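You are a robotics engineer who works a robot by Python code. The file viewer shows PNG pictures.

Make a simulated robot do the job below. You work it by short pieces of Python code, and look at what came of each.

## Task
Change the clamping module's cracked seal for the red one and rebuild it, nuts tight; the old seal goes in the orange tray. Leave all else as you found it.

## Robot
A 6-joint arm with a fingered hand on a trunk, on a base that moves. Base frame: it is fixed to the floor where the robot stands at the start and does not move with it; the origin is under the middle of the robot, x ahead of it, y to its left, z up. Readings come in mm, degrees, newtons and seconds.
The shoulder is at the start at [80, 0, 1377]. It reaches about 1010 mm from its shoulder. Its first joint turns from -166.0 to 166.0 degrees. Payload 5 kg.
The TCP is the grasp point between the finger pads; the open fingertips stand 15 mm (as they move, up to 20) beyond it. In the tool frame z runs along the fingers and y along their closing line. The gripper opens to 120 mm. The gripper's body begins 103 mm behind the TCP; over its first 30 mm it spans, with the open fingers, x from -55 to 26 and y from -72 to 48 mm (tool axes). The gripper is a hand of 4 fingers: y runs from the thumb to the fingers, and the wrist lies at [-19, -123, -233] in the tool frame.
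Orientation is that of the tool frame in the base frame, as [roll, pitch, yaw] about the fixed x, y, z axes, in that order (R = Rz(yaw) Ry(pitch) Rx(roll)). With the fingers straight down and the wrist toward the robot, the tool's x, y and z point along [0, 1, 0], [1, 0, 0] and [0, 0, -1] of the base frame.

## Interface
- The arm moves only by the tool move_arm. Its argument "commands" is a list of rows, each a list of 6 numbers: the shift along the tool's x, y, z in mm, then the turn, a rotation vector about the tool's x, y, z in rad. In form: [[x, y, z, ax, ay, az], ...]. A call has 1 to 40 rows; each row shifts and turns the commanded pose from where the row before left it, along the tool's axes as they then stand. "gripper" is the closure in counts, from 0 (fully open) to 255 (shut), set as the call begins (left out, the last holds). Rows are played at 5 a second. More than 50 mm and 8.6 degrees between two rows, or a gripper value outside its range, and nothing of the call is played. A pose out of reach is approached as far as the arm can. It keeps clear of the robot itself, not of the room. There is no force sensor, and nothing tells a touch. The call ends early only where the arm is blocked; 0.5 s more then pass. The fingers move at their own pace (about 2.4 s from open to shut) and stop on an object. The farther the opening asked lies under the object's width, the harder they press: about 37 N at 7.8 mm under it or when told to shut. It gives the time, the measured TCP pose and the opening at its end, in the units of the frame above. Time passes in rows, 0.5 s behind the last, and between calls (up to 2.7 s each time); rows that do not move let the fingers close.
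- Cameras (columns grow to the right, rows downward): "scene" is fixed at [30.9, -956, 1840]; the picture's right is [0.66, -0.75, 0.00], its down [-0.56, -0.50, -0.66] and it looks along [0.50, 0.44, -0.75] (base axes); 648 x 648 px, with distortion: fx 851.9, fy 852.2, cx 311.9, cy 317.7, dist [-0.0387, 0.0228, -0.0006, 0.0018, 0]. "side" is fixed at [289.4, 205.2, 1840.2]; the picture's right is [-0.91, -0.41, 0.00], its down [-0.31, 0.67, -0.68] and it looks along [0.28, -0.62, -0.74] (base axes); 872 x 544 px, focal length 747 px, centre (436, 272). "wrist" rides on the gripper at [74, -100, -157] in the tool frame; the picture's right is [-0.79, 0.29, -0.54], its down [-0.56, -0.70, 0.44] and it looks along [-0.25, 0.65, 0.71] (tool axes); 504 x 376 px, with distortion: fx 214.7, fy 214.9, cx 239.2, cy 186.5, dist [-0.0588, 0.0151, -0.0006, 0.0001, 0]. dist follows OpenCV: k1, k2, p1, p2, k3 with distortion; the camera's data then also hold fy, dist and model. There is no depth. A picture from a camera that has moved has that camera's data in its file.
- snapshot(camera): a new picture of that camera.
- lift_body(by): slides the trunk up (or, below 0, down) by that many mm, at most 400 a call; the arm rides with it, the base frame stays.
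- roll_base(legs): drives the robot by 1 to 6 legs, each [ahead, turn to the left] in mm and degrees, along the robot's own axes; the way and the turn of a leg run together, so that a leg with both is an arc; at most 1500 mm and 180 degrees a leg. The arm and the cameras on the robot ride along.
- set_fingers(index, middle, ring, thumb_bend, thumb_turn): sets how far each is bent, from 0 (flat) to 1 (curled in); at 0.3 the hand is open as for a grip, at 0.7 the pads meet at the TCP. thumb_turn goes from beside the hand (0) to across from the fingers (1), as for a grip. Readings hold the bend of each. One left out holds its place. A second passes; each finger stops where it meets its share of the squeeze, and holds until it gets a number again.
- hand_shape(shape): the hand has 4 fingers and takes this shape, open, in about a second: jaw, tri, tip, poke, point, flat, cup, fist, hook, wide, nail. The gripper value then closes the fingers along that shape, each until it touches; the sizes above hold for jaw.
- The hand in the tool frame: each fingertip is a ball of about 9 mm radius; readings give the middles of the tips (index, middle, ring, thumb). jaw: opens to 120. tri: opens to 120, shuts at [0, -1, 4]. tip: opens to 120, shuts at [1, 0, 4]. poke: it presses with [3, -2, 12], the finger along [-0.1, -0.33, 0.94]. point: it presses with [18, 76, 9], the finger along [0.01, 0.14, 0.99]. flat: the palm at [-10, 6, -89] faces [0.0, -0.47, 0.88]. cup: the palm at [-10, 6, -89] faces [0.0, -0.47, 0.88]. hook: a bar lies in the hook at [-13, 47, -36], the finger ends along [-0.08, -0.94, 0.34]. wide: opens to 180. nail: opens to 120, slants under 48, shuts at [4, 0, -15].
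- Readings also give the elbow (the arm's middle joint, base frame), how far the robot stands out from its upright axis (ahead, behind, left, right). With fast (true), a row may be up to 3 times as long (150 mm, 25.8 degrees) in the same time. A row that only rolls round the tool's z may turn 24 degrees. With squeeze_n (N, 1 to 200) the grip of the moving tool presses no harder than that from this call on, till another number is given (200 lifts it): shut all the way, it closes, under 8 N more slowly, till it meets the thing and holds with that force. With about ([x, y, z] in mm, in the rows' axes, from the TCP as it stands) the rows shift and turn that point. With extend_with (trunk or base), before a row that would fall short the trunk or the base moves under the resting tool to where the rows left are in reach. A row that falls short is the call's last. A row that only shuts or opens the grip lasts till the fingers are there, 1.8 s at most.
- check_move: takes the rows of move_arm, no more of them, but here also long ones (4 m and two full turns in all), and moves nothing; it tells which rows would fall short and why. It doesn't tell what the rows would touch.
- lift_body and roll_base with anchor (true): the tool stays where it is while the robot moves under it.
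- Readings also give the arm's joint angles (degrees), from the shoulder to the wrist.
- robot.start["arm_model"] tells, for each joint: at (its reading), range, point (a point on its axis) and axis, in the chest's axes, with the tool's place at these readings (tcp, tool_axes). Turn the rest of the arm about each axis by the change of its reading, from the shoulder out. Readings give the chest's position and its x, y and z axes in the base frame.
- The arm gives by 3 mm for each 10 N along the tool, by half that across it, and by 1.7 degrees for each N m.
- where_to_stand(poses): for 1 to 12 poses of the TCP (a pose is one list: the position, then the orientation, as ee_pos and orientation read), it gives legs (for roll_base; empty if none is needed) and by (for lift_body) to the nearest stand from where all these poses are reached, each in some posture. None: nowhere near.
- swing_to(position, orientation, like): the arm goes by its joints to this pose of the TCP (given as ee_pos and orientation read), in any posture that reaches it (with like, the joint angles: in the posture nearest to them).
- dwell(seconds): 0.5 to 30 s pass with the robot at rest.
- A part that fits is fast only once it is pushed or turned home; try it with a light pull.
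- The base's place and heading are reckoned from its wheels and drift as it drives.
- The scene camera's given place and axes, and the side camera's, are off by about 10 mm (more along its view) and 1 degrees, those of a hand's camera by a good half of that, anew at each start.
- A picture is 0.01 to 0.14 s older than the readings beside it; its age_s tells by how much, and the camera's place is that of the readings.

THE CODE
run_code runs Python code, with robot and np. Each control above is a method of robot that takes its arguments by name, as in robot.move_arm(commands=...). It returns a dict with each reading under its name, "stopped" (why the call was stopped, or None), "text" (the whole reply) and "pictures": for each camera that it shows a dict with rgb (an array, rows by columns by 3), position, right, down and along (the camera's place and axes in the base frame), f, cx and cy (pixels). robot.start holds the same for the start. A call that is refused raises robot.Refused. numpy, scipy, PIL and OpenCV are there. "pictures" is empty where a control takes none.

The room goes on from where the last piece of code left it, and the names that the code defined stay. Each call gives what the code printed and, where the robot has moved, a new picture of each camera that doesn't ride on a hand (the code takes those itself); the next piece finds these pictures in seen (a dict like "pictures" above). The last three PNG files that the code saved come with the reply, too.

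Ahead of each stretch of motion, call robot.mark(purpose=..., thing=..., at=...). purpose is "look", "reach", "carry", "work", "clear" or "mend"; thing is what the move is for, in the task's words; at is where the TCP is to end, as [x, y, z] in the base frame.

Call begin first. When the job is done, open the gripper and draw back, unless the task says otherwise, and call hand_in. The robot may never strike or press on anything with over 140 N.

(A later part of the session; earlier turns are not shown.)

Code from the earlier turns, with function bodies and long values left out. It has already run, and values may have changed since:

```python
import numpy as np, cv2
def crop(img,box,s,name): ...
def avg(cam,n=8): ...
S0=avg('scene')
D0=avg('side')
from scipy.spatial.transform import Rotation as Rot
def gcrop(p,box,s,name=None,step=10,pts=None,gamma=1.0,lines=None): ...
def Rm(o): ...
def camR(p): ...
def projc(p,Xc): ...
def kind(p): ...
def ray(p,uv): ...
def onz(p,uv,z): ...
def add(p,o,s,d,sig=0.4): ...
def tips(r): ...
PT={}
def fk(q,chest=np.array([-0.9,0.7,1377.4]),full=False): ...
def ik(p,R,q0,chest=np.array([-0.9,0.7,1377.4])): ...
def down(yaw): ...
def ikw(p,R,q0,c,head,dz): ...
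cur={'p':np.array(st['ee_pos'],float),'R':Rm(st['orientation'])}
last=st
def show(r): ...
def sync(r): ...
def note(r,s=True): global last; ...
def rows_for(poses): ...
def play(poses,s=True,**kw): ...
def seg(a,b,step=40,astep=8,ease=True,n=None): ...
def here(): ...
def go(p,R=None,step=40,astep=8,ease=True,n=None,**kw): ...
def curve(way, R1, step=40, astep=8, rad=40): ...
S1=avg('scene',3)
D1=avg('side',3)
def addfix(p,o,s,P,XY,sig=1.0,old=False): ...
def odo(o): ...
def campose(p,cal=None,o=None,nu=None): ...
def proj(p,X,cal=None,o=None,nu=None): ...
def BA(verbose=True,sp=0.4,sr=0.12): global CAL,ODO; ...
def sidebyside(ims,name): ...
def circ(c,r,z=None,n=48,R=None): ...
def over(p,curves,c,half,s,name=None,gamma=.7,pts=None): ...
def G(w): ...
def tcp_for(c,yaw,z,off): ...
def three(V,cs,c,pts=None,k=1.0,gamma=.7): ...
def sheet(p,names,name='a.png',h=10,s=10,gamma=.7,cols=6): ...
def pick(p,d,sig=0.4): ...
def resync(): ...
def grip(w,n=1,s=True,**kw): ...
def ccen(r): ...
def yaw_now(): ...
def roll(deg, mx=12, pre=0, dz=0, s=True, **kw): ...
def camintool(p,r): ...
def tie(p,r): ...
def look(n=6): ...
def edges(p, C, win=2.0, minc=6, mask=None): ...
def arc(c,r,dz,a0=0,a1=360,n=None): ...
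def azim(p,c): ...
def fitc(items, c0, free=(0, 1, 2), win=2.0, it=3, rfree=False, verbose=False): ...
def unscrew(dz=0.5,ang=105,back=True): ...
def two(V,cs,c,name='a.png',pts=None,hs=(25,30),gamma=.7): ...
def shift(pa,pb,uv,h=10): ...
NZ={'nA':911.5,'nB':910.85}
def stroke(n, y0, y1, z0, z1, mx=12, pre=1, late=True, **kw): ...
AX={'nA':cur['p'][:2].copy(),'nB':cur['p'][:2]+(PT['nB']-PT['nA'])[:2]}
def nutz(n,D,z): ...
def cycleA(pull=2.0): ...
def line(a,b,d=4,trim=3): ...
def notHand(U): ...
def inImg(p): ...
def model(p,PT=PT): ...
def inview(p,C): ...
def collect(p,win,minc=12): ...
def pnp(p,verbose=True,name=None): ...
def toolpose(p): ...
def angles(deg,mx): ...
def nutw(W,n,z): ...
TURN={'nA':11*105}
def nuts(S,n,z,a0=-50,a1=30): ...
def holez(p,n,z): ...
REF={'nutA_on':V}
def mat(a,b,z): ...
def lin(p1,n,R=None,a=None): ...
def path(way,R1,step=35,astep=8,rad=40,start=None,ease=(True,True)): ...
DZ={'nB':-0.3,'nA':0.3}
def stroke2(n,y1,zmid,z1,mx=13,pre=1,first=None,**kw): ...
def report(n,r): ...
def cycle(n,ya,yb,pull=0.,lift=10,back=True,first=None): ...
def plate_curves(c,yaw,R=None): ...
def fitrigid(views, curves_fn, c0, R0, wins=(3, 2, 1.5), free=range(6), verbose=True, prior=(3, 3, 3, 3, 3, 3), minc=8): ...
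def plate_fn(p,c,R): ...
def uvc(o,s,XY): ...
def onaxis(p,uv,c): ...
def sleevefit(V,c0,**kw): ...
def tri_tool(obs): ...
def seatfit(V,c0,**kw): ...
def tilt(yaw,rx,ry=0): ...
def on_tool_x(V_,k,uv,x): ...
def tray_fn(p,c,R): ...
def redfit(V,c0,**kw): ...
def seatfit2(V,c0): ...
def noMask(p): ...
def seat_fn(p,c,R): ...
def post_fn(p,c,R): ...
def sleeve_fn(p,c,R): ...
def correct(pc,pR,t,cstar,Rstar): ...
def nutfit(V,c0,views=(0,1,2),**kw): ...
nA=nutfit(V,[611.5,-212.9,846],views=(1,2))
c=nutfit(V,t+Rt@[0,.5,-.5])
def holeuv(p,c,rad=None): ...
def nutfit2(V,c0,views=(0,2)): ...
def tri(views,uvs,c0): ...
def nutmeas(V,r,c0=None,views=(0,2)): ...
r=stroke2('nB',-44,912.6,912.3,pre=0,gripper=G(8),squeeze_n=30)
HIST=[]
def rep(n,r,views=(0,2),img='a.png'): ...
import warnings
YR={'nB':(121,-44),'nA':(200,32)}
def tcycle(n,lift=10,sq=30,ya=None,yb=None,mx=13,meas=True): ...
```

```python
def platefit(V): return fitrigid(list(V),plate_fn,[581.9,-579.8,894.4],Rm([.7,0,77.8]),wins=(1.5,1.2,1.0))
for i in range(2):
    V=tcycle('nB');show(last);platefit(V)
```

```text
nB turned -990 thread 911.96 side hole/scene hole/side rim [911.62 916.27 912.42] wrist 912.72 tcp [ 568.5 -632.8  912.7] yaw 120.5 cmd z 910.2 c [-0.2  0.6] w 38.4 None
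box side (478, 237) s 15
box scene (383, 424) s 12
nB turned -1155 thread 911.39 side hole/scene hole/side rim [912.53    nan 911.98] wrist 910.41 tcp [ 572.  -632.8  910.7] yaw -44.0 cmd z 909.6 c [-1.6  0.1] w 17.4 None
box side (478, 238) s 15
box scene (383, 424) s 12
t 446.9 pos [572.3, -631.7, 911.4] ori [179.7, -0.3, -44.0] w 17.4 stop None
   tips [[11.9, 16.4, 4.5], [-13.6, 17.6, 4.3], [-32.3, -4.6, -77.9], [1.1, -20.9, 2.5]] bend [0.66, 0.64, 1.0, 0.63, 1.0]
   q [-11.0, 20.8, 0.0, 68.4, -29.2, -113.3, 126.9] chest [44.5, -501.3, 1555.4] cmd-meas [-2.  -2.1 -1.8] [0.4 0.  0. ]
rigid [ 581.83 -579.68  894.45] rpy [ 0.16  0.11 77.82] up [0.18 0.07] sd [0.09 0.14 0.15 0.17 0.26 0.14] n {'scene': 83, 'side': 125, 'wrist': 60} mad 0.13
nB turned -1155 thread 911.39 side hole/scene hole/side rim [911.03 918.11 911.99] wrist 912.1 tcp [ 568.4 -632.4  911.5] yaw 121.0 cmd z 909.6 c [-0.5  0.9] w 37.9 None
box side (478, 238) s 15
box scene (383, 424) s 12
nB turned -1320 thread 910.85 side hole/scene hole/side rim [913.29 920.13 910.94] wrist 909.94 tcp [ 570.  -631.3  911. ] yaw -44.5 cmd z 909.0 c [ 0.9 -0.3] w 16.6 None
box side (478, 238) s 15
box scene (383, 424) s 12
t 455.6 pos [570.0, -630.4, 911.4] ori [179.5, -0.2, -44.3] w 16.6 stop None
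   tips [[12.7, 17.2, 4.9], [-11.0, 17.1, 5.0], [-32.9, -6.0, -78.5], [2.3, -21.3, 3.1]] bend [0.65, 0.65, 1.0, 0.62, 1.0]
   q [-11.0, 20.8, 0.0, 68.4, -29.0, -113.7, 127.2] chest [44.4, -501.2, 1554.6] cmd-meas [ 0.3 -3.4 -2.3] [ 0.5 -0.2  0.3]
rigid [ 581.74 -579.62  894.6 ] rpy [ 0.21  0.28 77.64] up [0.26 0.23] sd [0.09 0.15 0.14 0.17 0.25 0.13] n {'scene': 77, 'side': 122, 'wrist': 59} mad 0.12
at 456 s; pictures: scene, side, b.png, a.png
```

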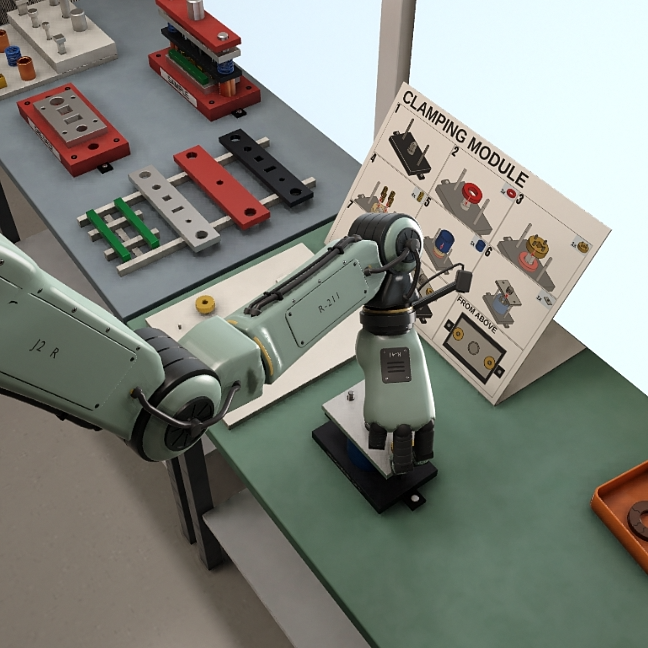

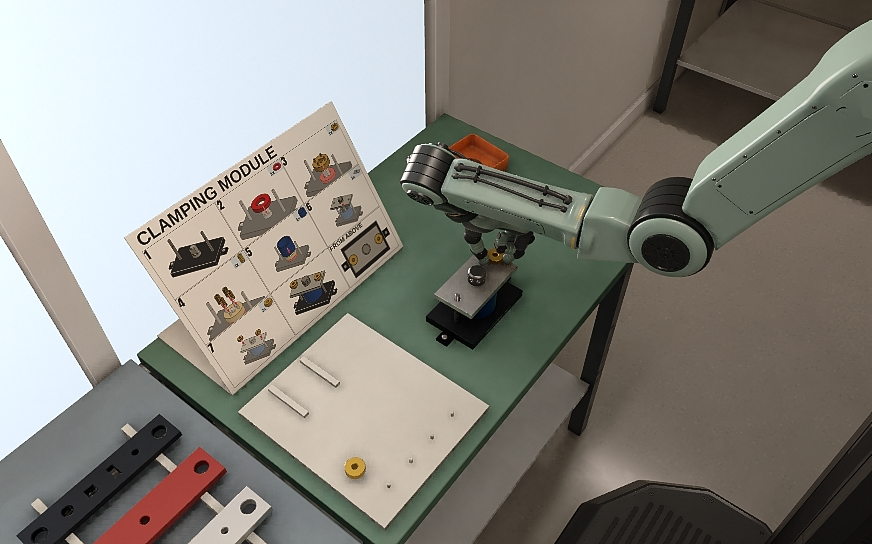

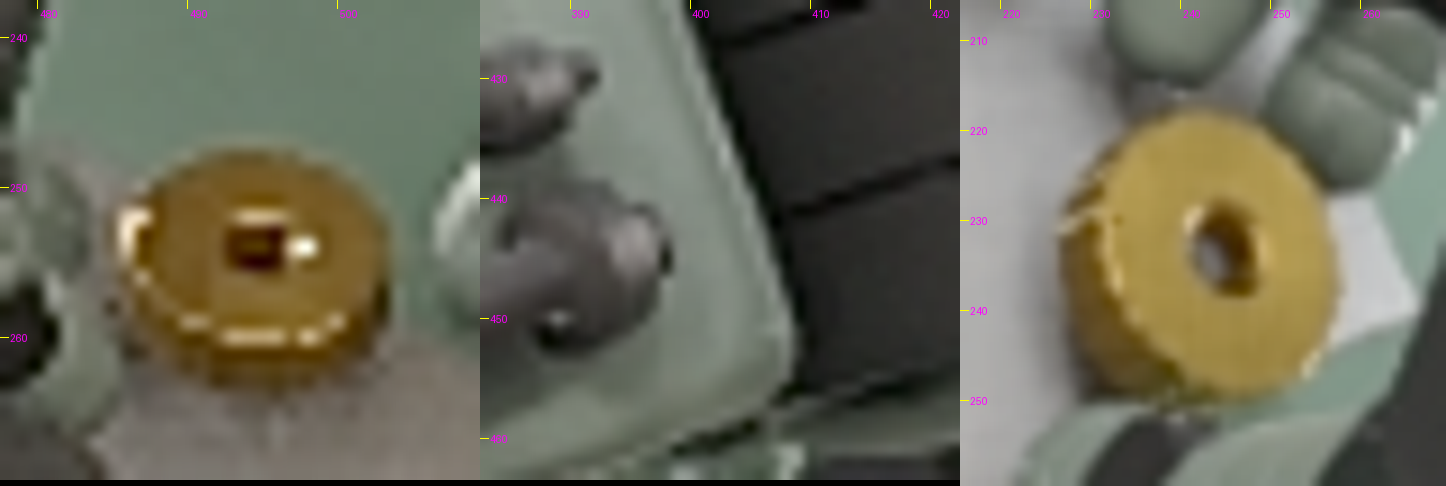

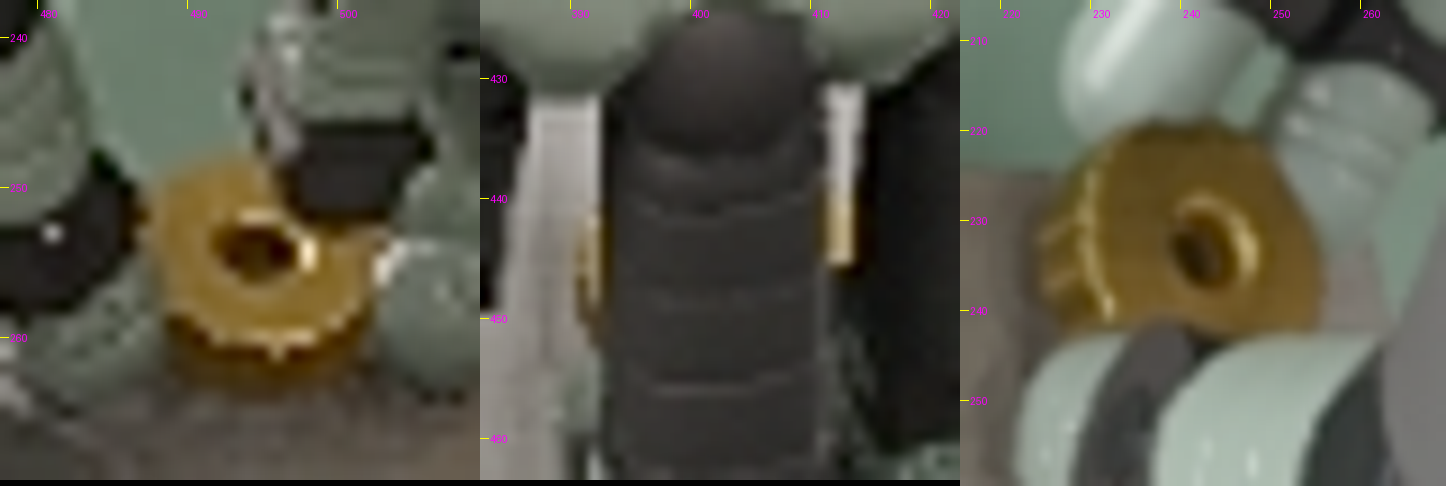

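```python
n='nB';z=909.2
r=stroke2(n,121,z+10,z,mx=20,gripper=G(35));Vo=rep(n,r,img='b.png')
def part(n,y1,z,pre=0,mx=10,**kw):
    y0=cur['yaw'];c=np.r_[AX[n],z];k=max(2,int(np.ceil(abs(y1-y0)/mx)))
    r=play([here()]*pre+[(c,down(y)) for y in np.linspace(y0,y1,k+1)[1:]],False,**kw);TURN[n]+=y1-y0;cur['yaw']=y1
    V=look(6);pnp(V[0],False);t,Rt=toolpose(V[0])
    print('yaw cmd',y1,'read',r['orientation'],'pnp',round(Rot.from_matrix(Rt).as_euler('xyz',degrees=True)[2],2),'tcp',t.round(1),'tips',np.array(r['fingertips'])[[0,1,3],:2].round(1).tolist(),r['stopped'])
    return V
V1=part(n,66,z,pre=1,gripper=G(8),squeeze_n=38)
sidebyside([gcrop(p[0],(216,200,276,260),8,gamma=.7) for p in (REF['nutB_set'],V1)],'a.png')
```

```text
nB turned -1320 thread 910.85 side hole/scene hole/side rim [910.42 916.76 911.21] wrist 911.65 tcp [ 569.1 -632.8  911.6] yaw 120.9 cmd z 909.2 c [-0.5  1.1] w 34.8 None
box side (478, 238) s 15
box scene (383, 424) s 12
yaw cmd 66 read [179.8, -0.3, 65.8] pnp 66.54 tcp [ 568.5 -631.   910.9] tips [[13.3, 16.6], [-13.2, 18.2], [-0.3, -19.8]] None
at 463 s; pictures: scene, side, b.png, a.png
```

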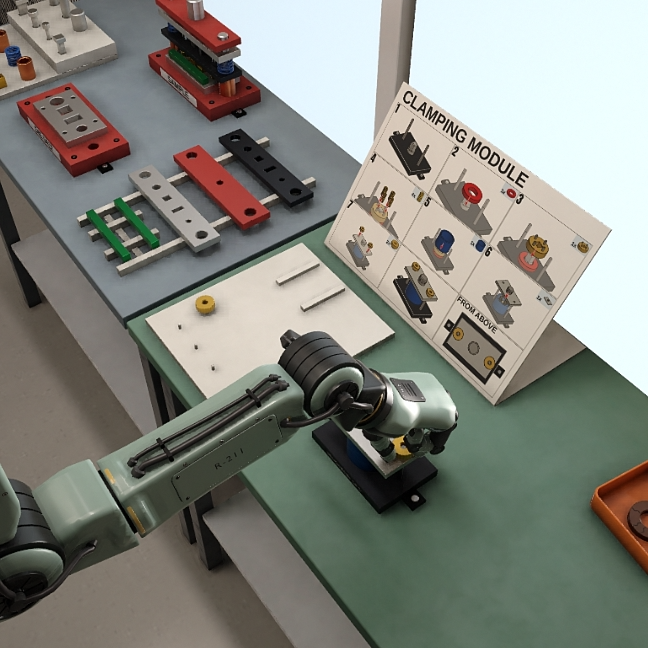

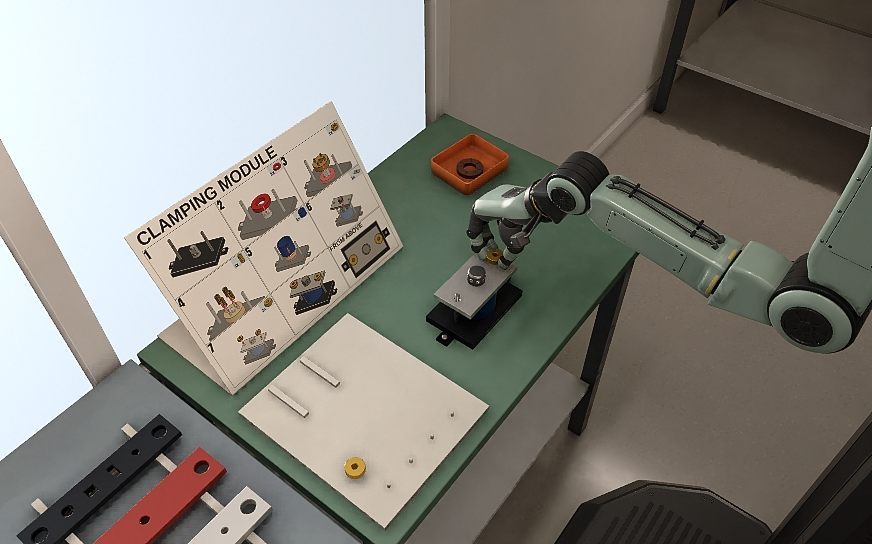

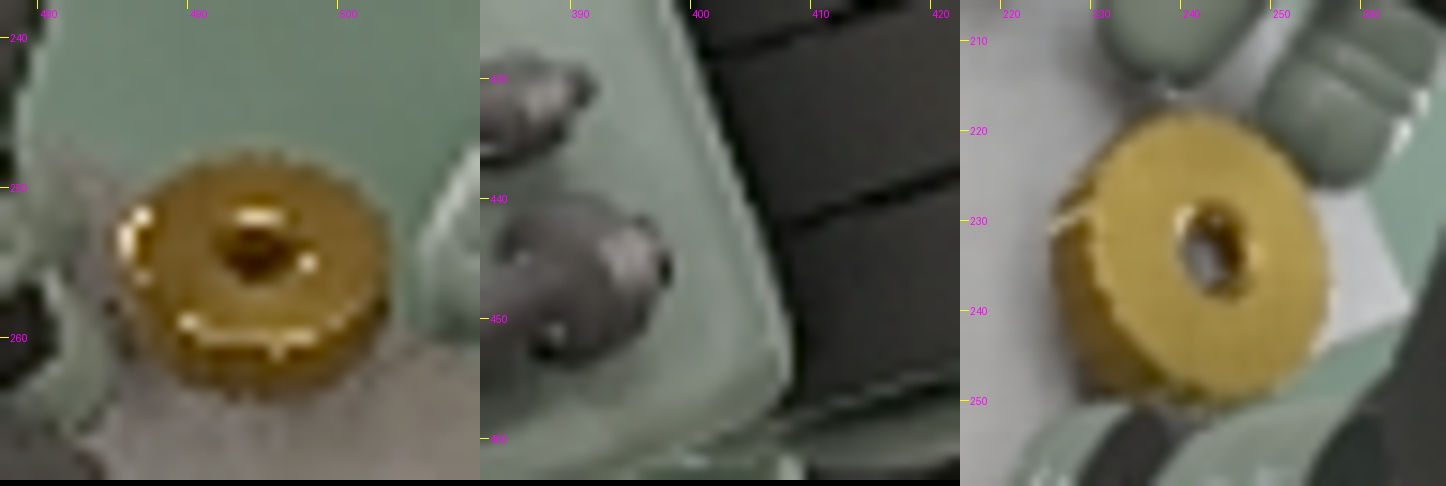

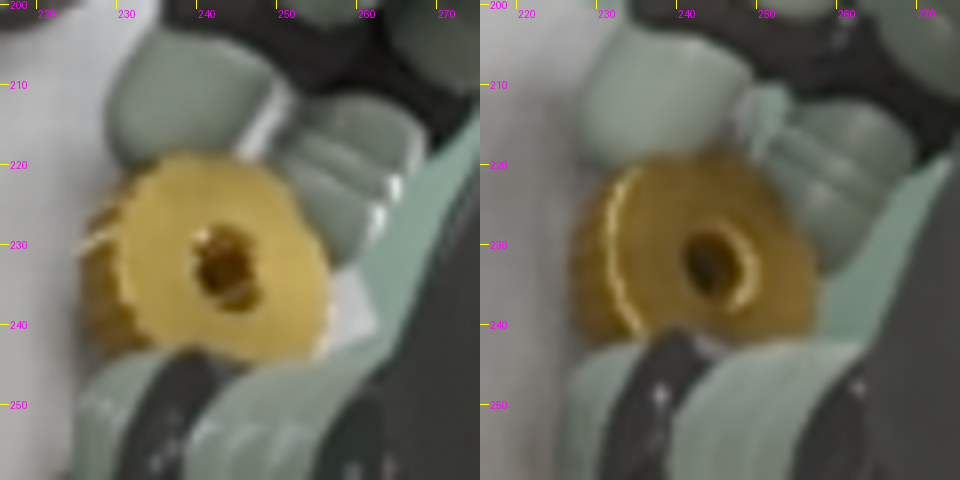

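```python
V2=part(n,11,z)
V3=part(n,-44,z)
sidebyside([gcrop(p[0],(216,200,276,260),8,gamma=.7) for p in (HIST[-2][2],V3,V2)],'a.png')
sidebyside([gcrop(p[2],(476,236,512,272),12,gamma=.7) for p in (HIST[-2][2],V3,Vo)],'b.png')
platefit(V3);show(last)
```

```text
yaw cmd 11 read [179.5, -0.4, 11.1] pnp 12.34 tcp [ 571.1 -631.1  910.8] tips [[13.3, 16.6], [-13.2, 18.2], [-0.8, -20.6]] None
yaw cmd -44 read [179.8, -0.7, -43.8] pnp -43.35 tcp [ 571.8 -632.8  909.5] tips [[12.1, 17.4], [-13.2, 18.2], [-0.8, -20.6]] None
rigid [ 582.05 -578.9   894.73] rpy [ 0.29  0.22 77.33] up [0.33 0.15] sd [0.09 0.14 0.16 0.17 0.28 0.15] n {'scene': 81, 'side': 123, 'wrist': 59} mad 0.13
t 465.6 pos [572.9, -630.9, 910.8] ori [179.8, -0.7, -43.8] w 17.1 stop None
   tips [[12.1, 17.4, 3.2], [-13.2, 18.2, 3.9], [-34.1, -5.3, -78.3], [-0.8, -20.6, 3.2]] bend [0.65, 0.65, 1.0, 0.63, 1.0]
   q [-11.1, 20.7, 0.0, 68.5, -29.2, -113.1, 127.2] chest [44.9, -502.1, 1555.0] cmd-meas [-2.6 -2.9 -1.6] [ 0.6  0.4 -0.2]
at 466 s; pictures: scene, side, a.png, b.png
```

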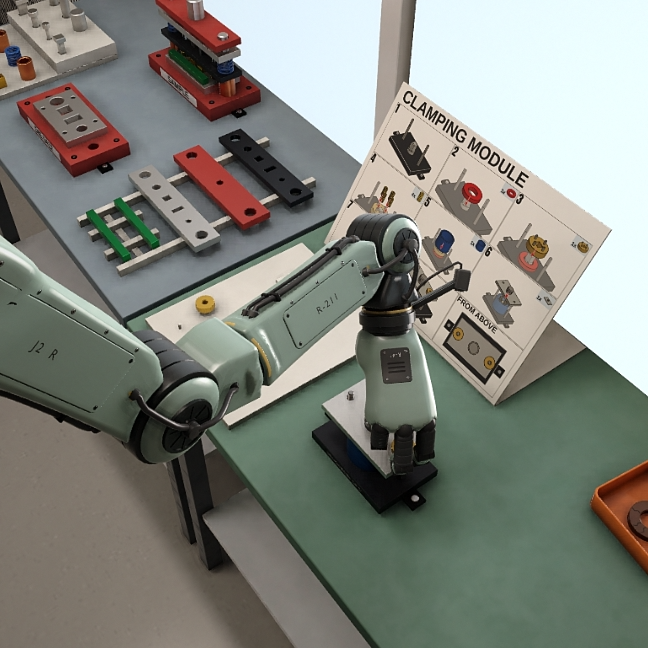

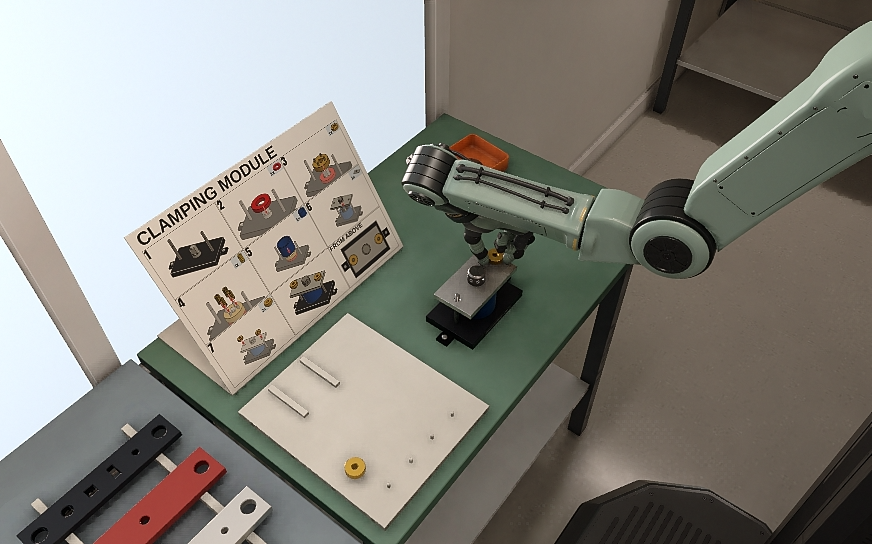

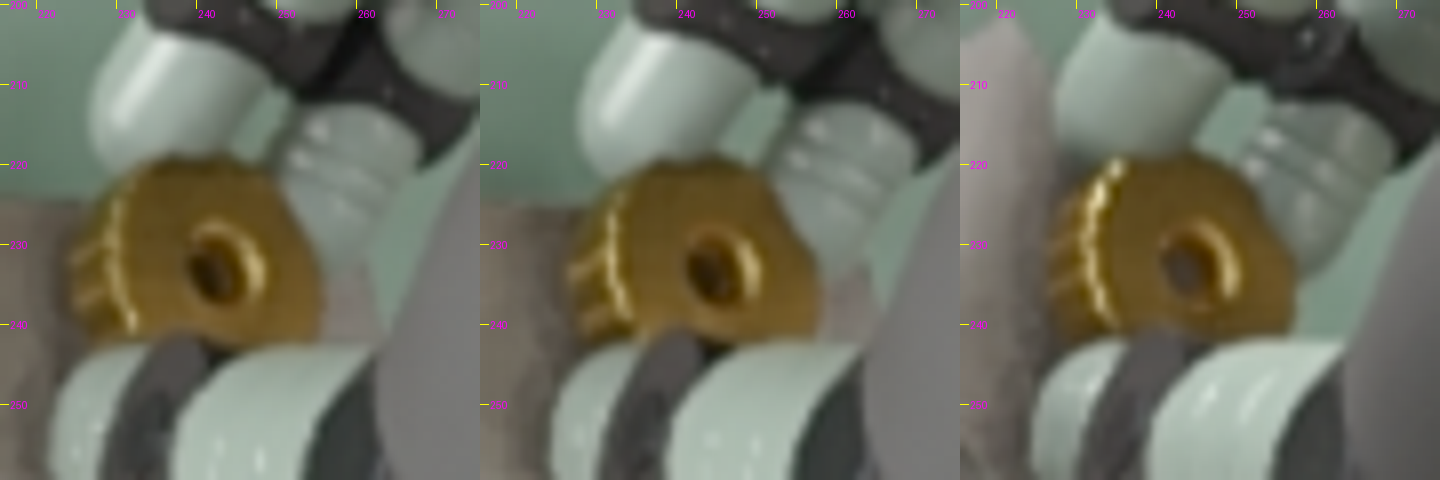

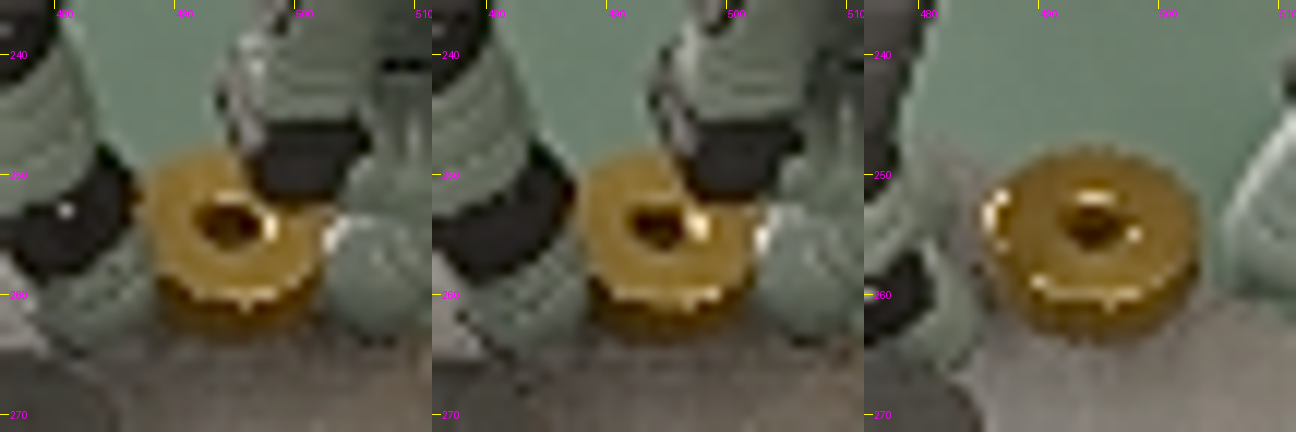

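```python
REF['nutB_1320']=Vo;REF['nutB_1485']=V3
robot.mark(purpose='clear',thing='first nut',at=[570.3,-633.8,945])
grip(38,s=False)
tgt=np.array([614.3,-215.0,846.8])
robot.mark(purpose='reach',thing='second nut',at=tgt.tolist())
p0=cur['p'].copy()
P=lin([p0[0],p0[1],918],1)
Q=path([[p0[0],p0[1],968],[tgt[0]-3,tgt[1]-30,925],[tgt[0],tgt[1],880],tgt],90,step=38,astep=8.3,rad=30,start=P[-1])
# finish the turn before the last descent
P=P+Q
print([(p.round(0).tolist(),round(Rot.from_matrix(R).as_euler('xyz',degrees=True)[2])) for p,R in P])
r=play(P);cur['yaw']=90
V=look();pnp(V[0]);t,Rt=toolpose(V[0]);print(t,Rot.from_matrix(Rt).as_euler('xyz',degrees=True))
c=fitc([(V[0],15,0,100,260),(V[0],15,0,-70,70)],nA,free=(0,1),verbose=True);print('in tool',Rt.T@(c-t))
S1=avg('scene',8);D1=avg('side',8)
sidebyside([gcrop(p,(380,420,426,466),10,gamma=.7) for p in (S0,S1)],'a.png')
sidebyside([gcrop(p,(476,236,512,272),12,gamma=.7) for p in (D0,D1,Vo[2])],'b.png')
over(V[0],[circ(c,15)],c,45,11,'c.png')
```

```text
[([570.0, -634.0, 918.0], -44), ([570.0, -634.0, 923.0], -43), ([570.0, -634.0, 933.0], -40), ([570.0, -633.0, 946.0], -37), ([571.0, -625.0, 961.0], -32), ([573.0, -606.0, 965.0], -27), ([576.0, -584.0, 963.0], -21), ([578.0, -560.0, 960.0], -15), ([581.0, -533.0, 957.0], -8), ([584.0, -506.0, 954.0], 0), ([587.0, -477.0, 951.0], 7), ([590.0, -447.0, 947.0], 15), ([593.0, -417.0, 944.0], 23), ([596.0, -387.0, 941.0], 31), ([599.0, -357.0, 937.0], 39), ([603.0, -328.0, 934.0], 46), ([605.0, -301.0, 931.0], 54), ([608.0, -274.0, 928.0], 61), ([611.0, -251.0, 922.0], 67), ([612.0, -234.0, 907.0], 73), ([613.0, -223.0, 891.0], 78), ([614.0, -218.0, 875.0], 83), ([614.0, -215.0, 862.0], 86), ([614.0, -215.0, 852.0], 89), ([614.0, -215.0, 847.0], 90)]
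t 467.9 pos [569.0, -631.7, 928.3] ori [180.0, -0.2, -41.7] w 41.6 stop None
   tips [[11.1, 27.5, 3.5], [-11.3, 28.3, 4.0], [-33.0, -7.5, -65.3], [0.5, -29.7, 2.7]] bend [0.57, 0.57, 0.95, 0.55, 1.0]
   q [-11.2, 19.6, 0.0, 72.9, -30.5, -115.2, 123.2] chest [43.7, -501.5, 1554.6] cmd-meas [ 45.3 416.7 -81.5] [ -0.1   0.2 131.7]
pnp [ 0.31 -1.35 -1.31 -0.34  0.59 -0.56] sd [0.59 0.86 0.93 0.49 0.21 0.25] n 89 mad 0.13 
[ 569.37 -632.85  927.16] [179.35   0.01 -42.26]
Traceback (most recent call last):
  File "code103", line 14, in <module>
    c=fitc([(V[0],15,0,100,260),(V[0],15,0,-70,70)],nA,free=(0,1),verbose=True);print('in tool',Rt.T@(c-t))
  File "code24", line 33, in fitc
    s=least_squares(f,np.zeros(len(free)+rfree),loss='cauchy',f_scale=.3)
  File "code24", line 32, in f
    return np.concatenate([((proj(p,cc+D+e*rad)-E)*N).sum(1) for p,D,rad,E,N in data])
           ~~~~~~~~~~~~~~^^^^^^^^^^^^^^^^^^^^^^^^^^^^^^^^^^^^^^^^^^^^^^^^^^^^^^^^^^^^^
ValueError: need at least one array to concatenate
at 468 s; pictures: scene, side
```

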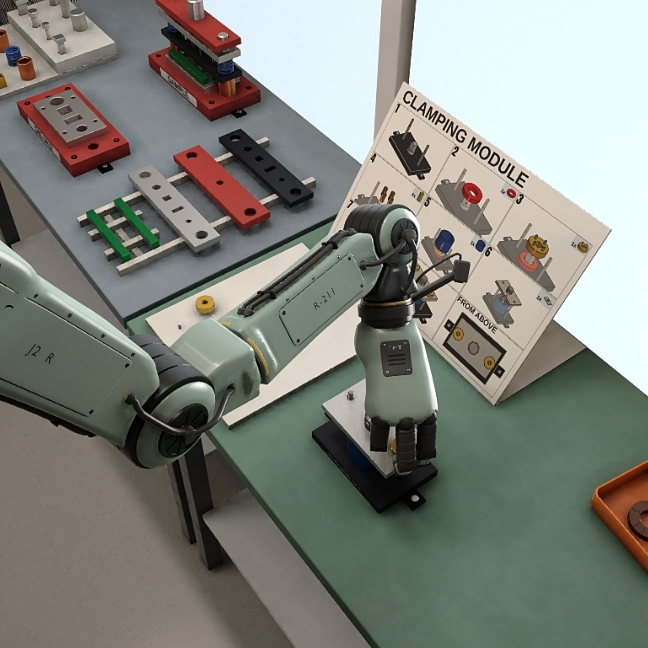

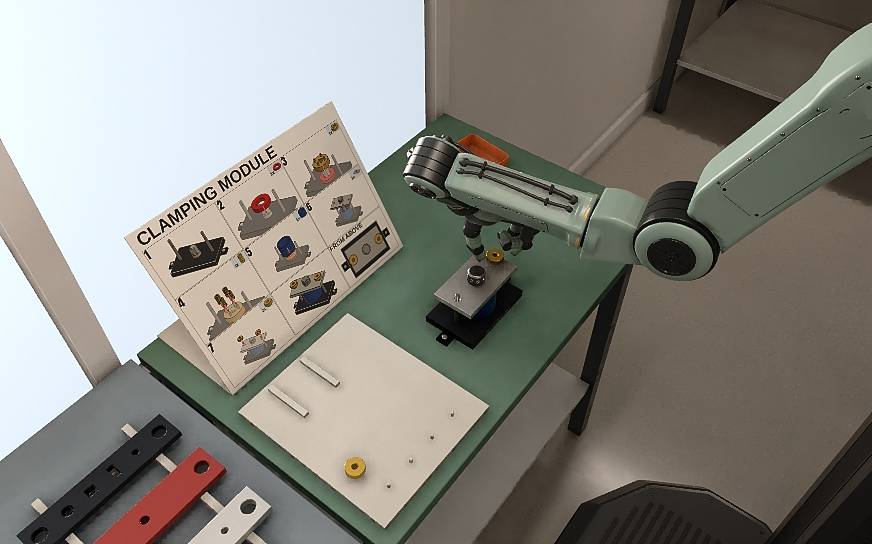

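```python
print(robot.check_move(commands=[[0,0,0,0,0,0]])['text'])
print('--');print(robot.check_move(commands=[[0,0,-3,0,0,0]])['text'])
print('--');print(robot.check_move(commands=[[0,0,3,0,0,0]])['text'])
print('--');print(robot.check_move(commands=[[0,0,-20,0,0,0]])['text'])
print(robot.start['arm_model'])
print(P[2][0],Rot.from_matrix(P[2][1]).as_euler('xyz',degrees=True))
```

```text
every row is in reach
fingertips at the last pose, as now bent (base frame): [[560.0, -660.0, 924.0], [543.0, -646.0, 924.0], [550.0, -604.0, 993.0], [590.0, -610.0, 925.0]]
--
every row is in reach
fingertips at the last pose, as now bent (base frame): [[560.0, -660.0, 927.0], [543.0, -646.0, 927.0], [550.0, -604.0, 996.0], [590.0, -610.0, 928.0]]
--
every row is in reach
fingertips at the last pose, as now bent (base frame): [[560.0, -661.0, 921.0], [543.0, -646.0, 921.0], [550.0, -604.0, 990.0], [590.0, -610.0, 922.0]]
--
would fall short: row 1 (row 1: joint 5 at its end (1 is at the shoulder); short by 20.0 mm and 0.0 degrees; no clear posture reaches the last pose from here; it does with the tool turned by [11.0, -10.0, 0.0] degrees about the base axes; with extend_with the robot looks for a place from which the rows are in reach)
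fingertips at the last pose, as now bent (base frame): [[560.0, -660.0, 944.0], [543.0, -646.0, 944.0], [550.0, -604.0, 1013.0], [590.0, -610.0, 945.0]]
{'at': [80.07, 24.38, 0.0, 105.24, 41.07, -115.17, -57.12], 'range': [[-164.0, 164.0], [-66.0, 124.0], [0.0, 0.0], [2.0, 147.0], [-164.0, 164.0], [-115.0, 115.0], [-172.0, 172.0]], 'point': [[79.9, 0.2, 105.1], [80.0, 0.2, 0.1], [88.6, -49.5, -111.2], [115.0, -200.1, -354.7], [133.7, -306.9, -315.2], [164.4, -482.3, -167.8], [206.7, -482.5, -223.5]], 'axis': [[0.0, -0.0002, -1.0], [-0.985, -0.1724, 0.0], [0.0, 0.0, 0.0], [-0.985, -0.1724, 0.0], [0.1328, -0.7586, 0.6378], [-0.6704, -0.5427, -0.506], [0.6042, -0.0036, -0.7968]], 'slides': [False, False, False, False, False, False, False], 'tcp': [288.1, -463.8, -400.4], 'tool_axes': [[0.0023, 1.0, -0.0028], [1.0, -0.0023, 0.0031], [0.0031, -0.0028, -1.0]]}
[ 570.3  -633.8   932.99] [180.    -0.   -40.08]
at 468 s; pictures: scene, side
```

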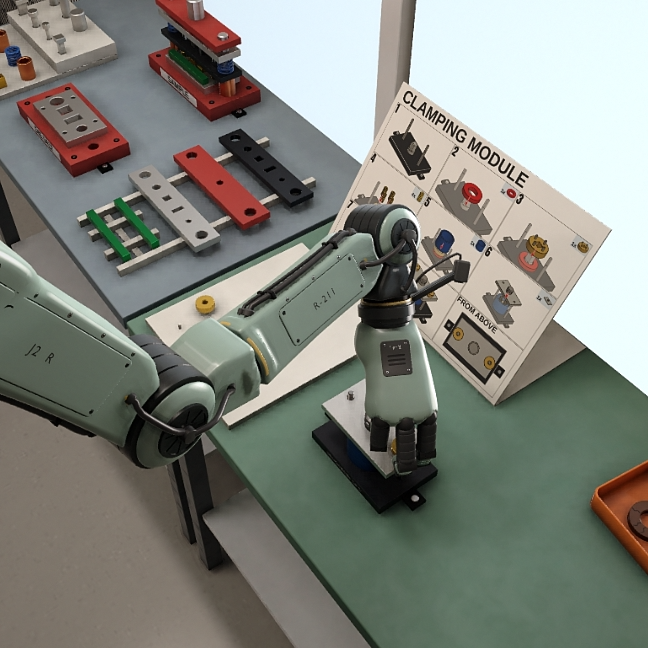

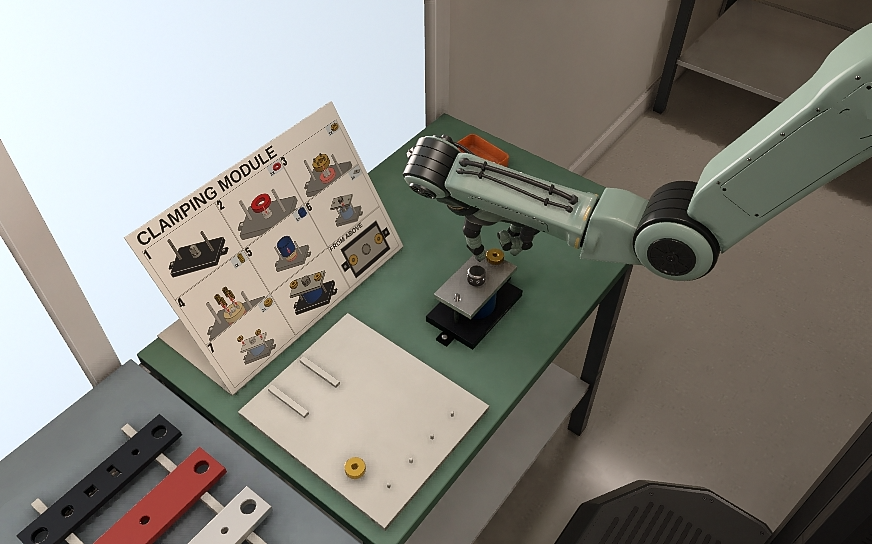

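```python
import re,ast
def cmdpose():
    ft=np.array(last['fingertips']);rng=np.random.default_rng(0);X=[];Y=[]
    for k in range(14):
        d=rng.normal(size=3);d*= (900 if k<10 else 7)/np.linalg.norm(d)
        tx=robot.check_move(commands=[[*map(float,d),0,0,0]])['text']
        w=np.array(ast.literal_eval(tx.split('(base frame):')[1].strip().split('\n')[0]))
        X+=list(ft+d);Y+=list(w)
    X=np.array(X);Y=np.array(Y);mx,my=X.mean(0),Y.mean(0)
    R=Rot.align_vectors(Y-my,X-mx)[0].as_matrix();p=my-R@mx
    print('cmd',p.round(2),Rot.from_matrix(R).as_euler('xyz',degrees=True).round(2),'rms',np.sqrt(((X@R.T+p-Y)**2).mean()).round(2))
    return p,R
pc_,Rc_=cmdpose()
```

```text
cmd [ 570.08 -632.04  928.01] [179.96  -0.21 -41.49] rms 0.41
at 468 s; pictures: scene, side
```

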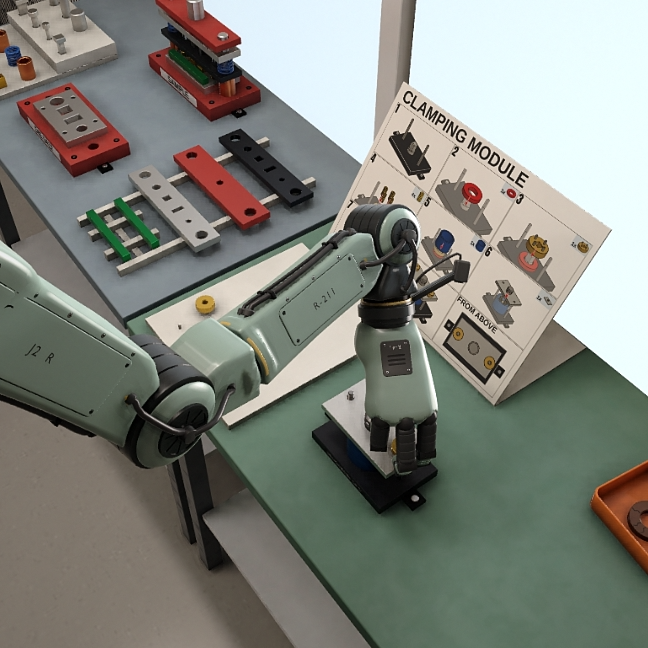

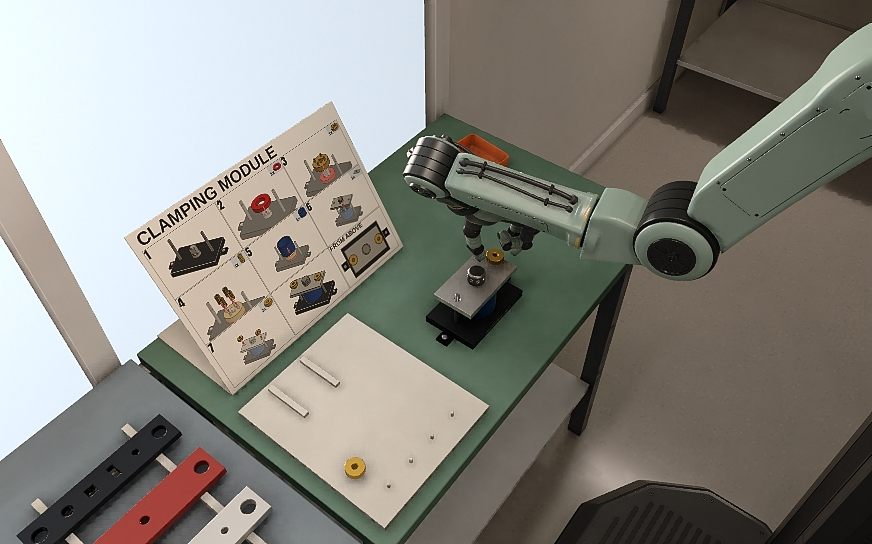

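```python
cur['p'],cur['R']=pc_,Rc_
def ok(P):
    tx=robot.check_move(commands=rows_for(P))['text'];good=tx.startswith('every row')
    if not good: print(tx)
    return good
tgt=np.array([614.0,-213.0,847.6])
lead=[(np.array([570.1,-632,928.3]),down(-36)),(np.array([570.1,-632,930]),down(-28)),(np.array([570.2,-631,934]),down(-19.8)),(np.array([570.5,-627,941]),down(-11.6))]
Q=path([[572,-610,953],[tgt[0]-3,tgt[1]-32,922],[tgt[0],tgt[1],880],tgt],None,step=38,rad=30,start=lead[-1])
# drop the slow start of the eased path, and let the turn run on at an even rate
Q=Q[1:]
ys=np.minimum(-11.6+np.cumsum([8.2]*10+[7,5.5,4,2.5,1.5]+[1]*20),90)
P=lead+[(p,down(y)) for (p,_),y in zip(Q,ys)]
print([(p.round(0).tolist(),round(Rot.from_matrix(R).as_euler('xyz',degrees=True)[2])) for p,R in P])
print(ok(P))
```

```text
[([570.0, -632.0, 928.0], -36), ([570.0, -632.0, 930.0], -28), ([570.0, -631.0, 934.0], -20), ([570.0, -627.0, 941.0], -12), ([572.0, -608.0, 950.0], -3), ([574.0, -588.0, 951.0], 5), ([577.0, -564.0, 949.0], 13), ([580.0, -535.0, 947.0], 21), ([583.0, -504.0, 944.0], 29), ([587.0, -470.0, 941.0], 38), ([591.0, -434.0, 938.0], 46), ([595.0, -397.0, 935.0], 54), ([599.0, -361.0, 932.0], 62), ([602.0, -325.0, 929.0], 70), ([606.0, -291.0, 926.0], 77), ([609.0, -259.0, 922.0], 83), ([612.0, -235.0, 908.0], 87), ([613.0, -221.0, 888.0], 89), ([614.0, -214.0, 869.0], 90), ([614.0, -213.0, 855.0], 90), ([614.0, -213.0, 848.0], 90)]
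True
at 468 s; pictures: scene, side
```

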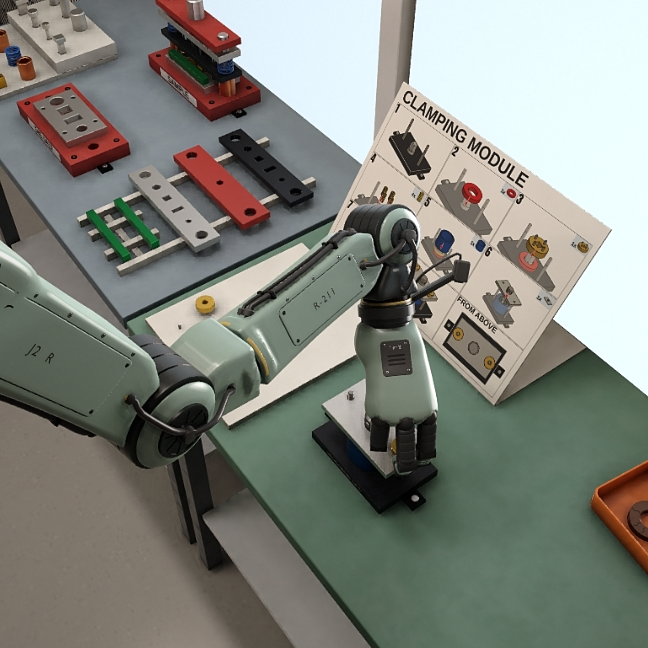

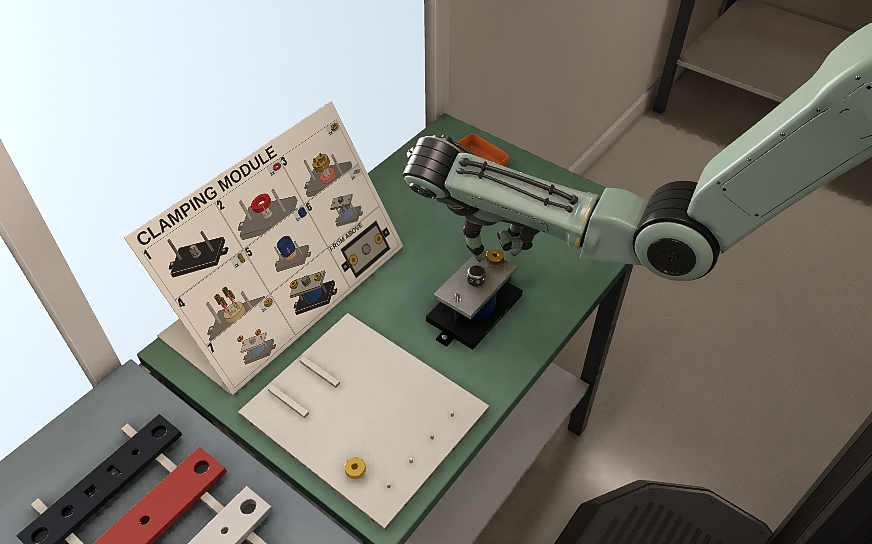

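```python
P[-1]=(np.array([614.3,-213.4,848.2]),P[-1][1])
robot.mark(purpose='reach',thing='second nut',at=P[-1][0].tolist())
r=play(P);cur['yaw']=90
if 'out of reach' in r['text']: print(r['text'])
V=look();pnp(V[0]);t,Rt=toolpose(V[0]);print(t,Rot.from_matrix(Rt).as_euler('xyz',degrees=True))
c=fitc([(V[0],15,0,100,260),(V[0],15,0,-70,70)],nA,free=(0,1),verbose=True);print('in tool',Rt.T@(c-t))
S1=avg('scene',8);D1=avg('side',8)
sidebyside([gcrop(p,(380,420,426,466),12,gamma=.7) for p in (S0,S1)],'a.png')
sidebyside([gcrop(p,(476,236,512,272),12,gamma=.7) for p in (D0,D1,Vo[2])],'b.png')
over(V[0],[circ(c,15)],c,45,11,'c.png')
```

```text
t 472.5 pos [614.0, -212.8, 848.5] ori [179.8, 0.0, 89.8] w 41.6 stop None
   tips [[11.1, 27.5, 3.5], [-11.3, 28.3, 4.0], [-33.0, -7.5, -65.3], [0.5, -29.7, 2.7]] bend [0.57, 0.57, 0.95, 0.55, 1.0]
   q [-50.0, 14.0, 0.0, 67.6, -27.5, -54.1, 49.0] chest [43.7, -501.4, 1554.6] cmd-meas [ 0.3 -0.6 -0.3] [0.  0.2 0.2]
pnp [ 0.65  0.32 -3.53 -0.26 -0.77  0.09] sd [0.13 0.13 0.64 0.13 0.05 0.04] n 179 mad 0.14 
[ 614.56 -212.43  845.17] [179.03   0.26  89.89]
fit [ 613.47 -212.59  846.15] dr 0.0 n 45 mad 0.34
in tool [-0.17 -1.07 -1.  ]
box wrist (198, 189) s 11
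at 473 s; pictures: scene, side, a.png, b.png, c.png
```

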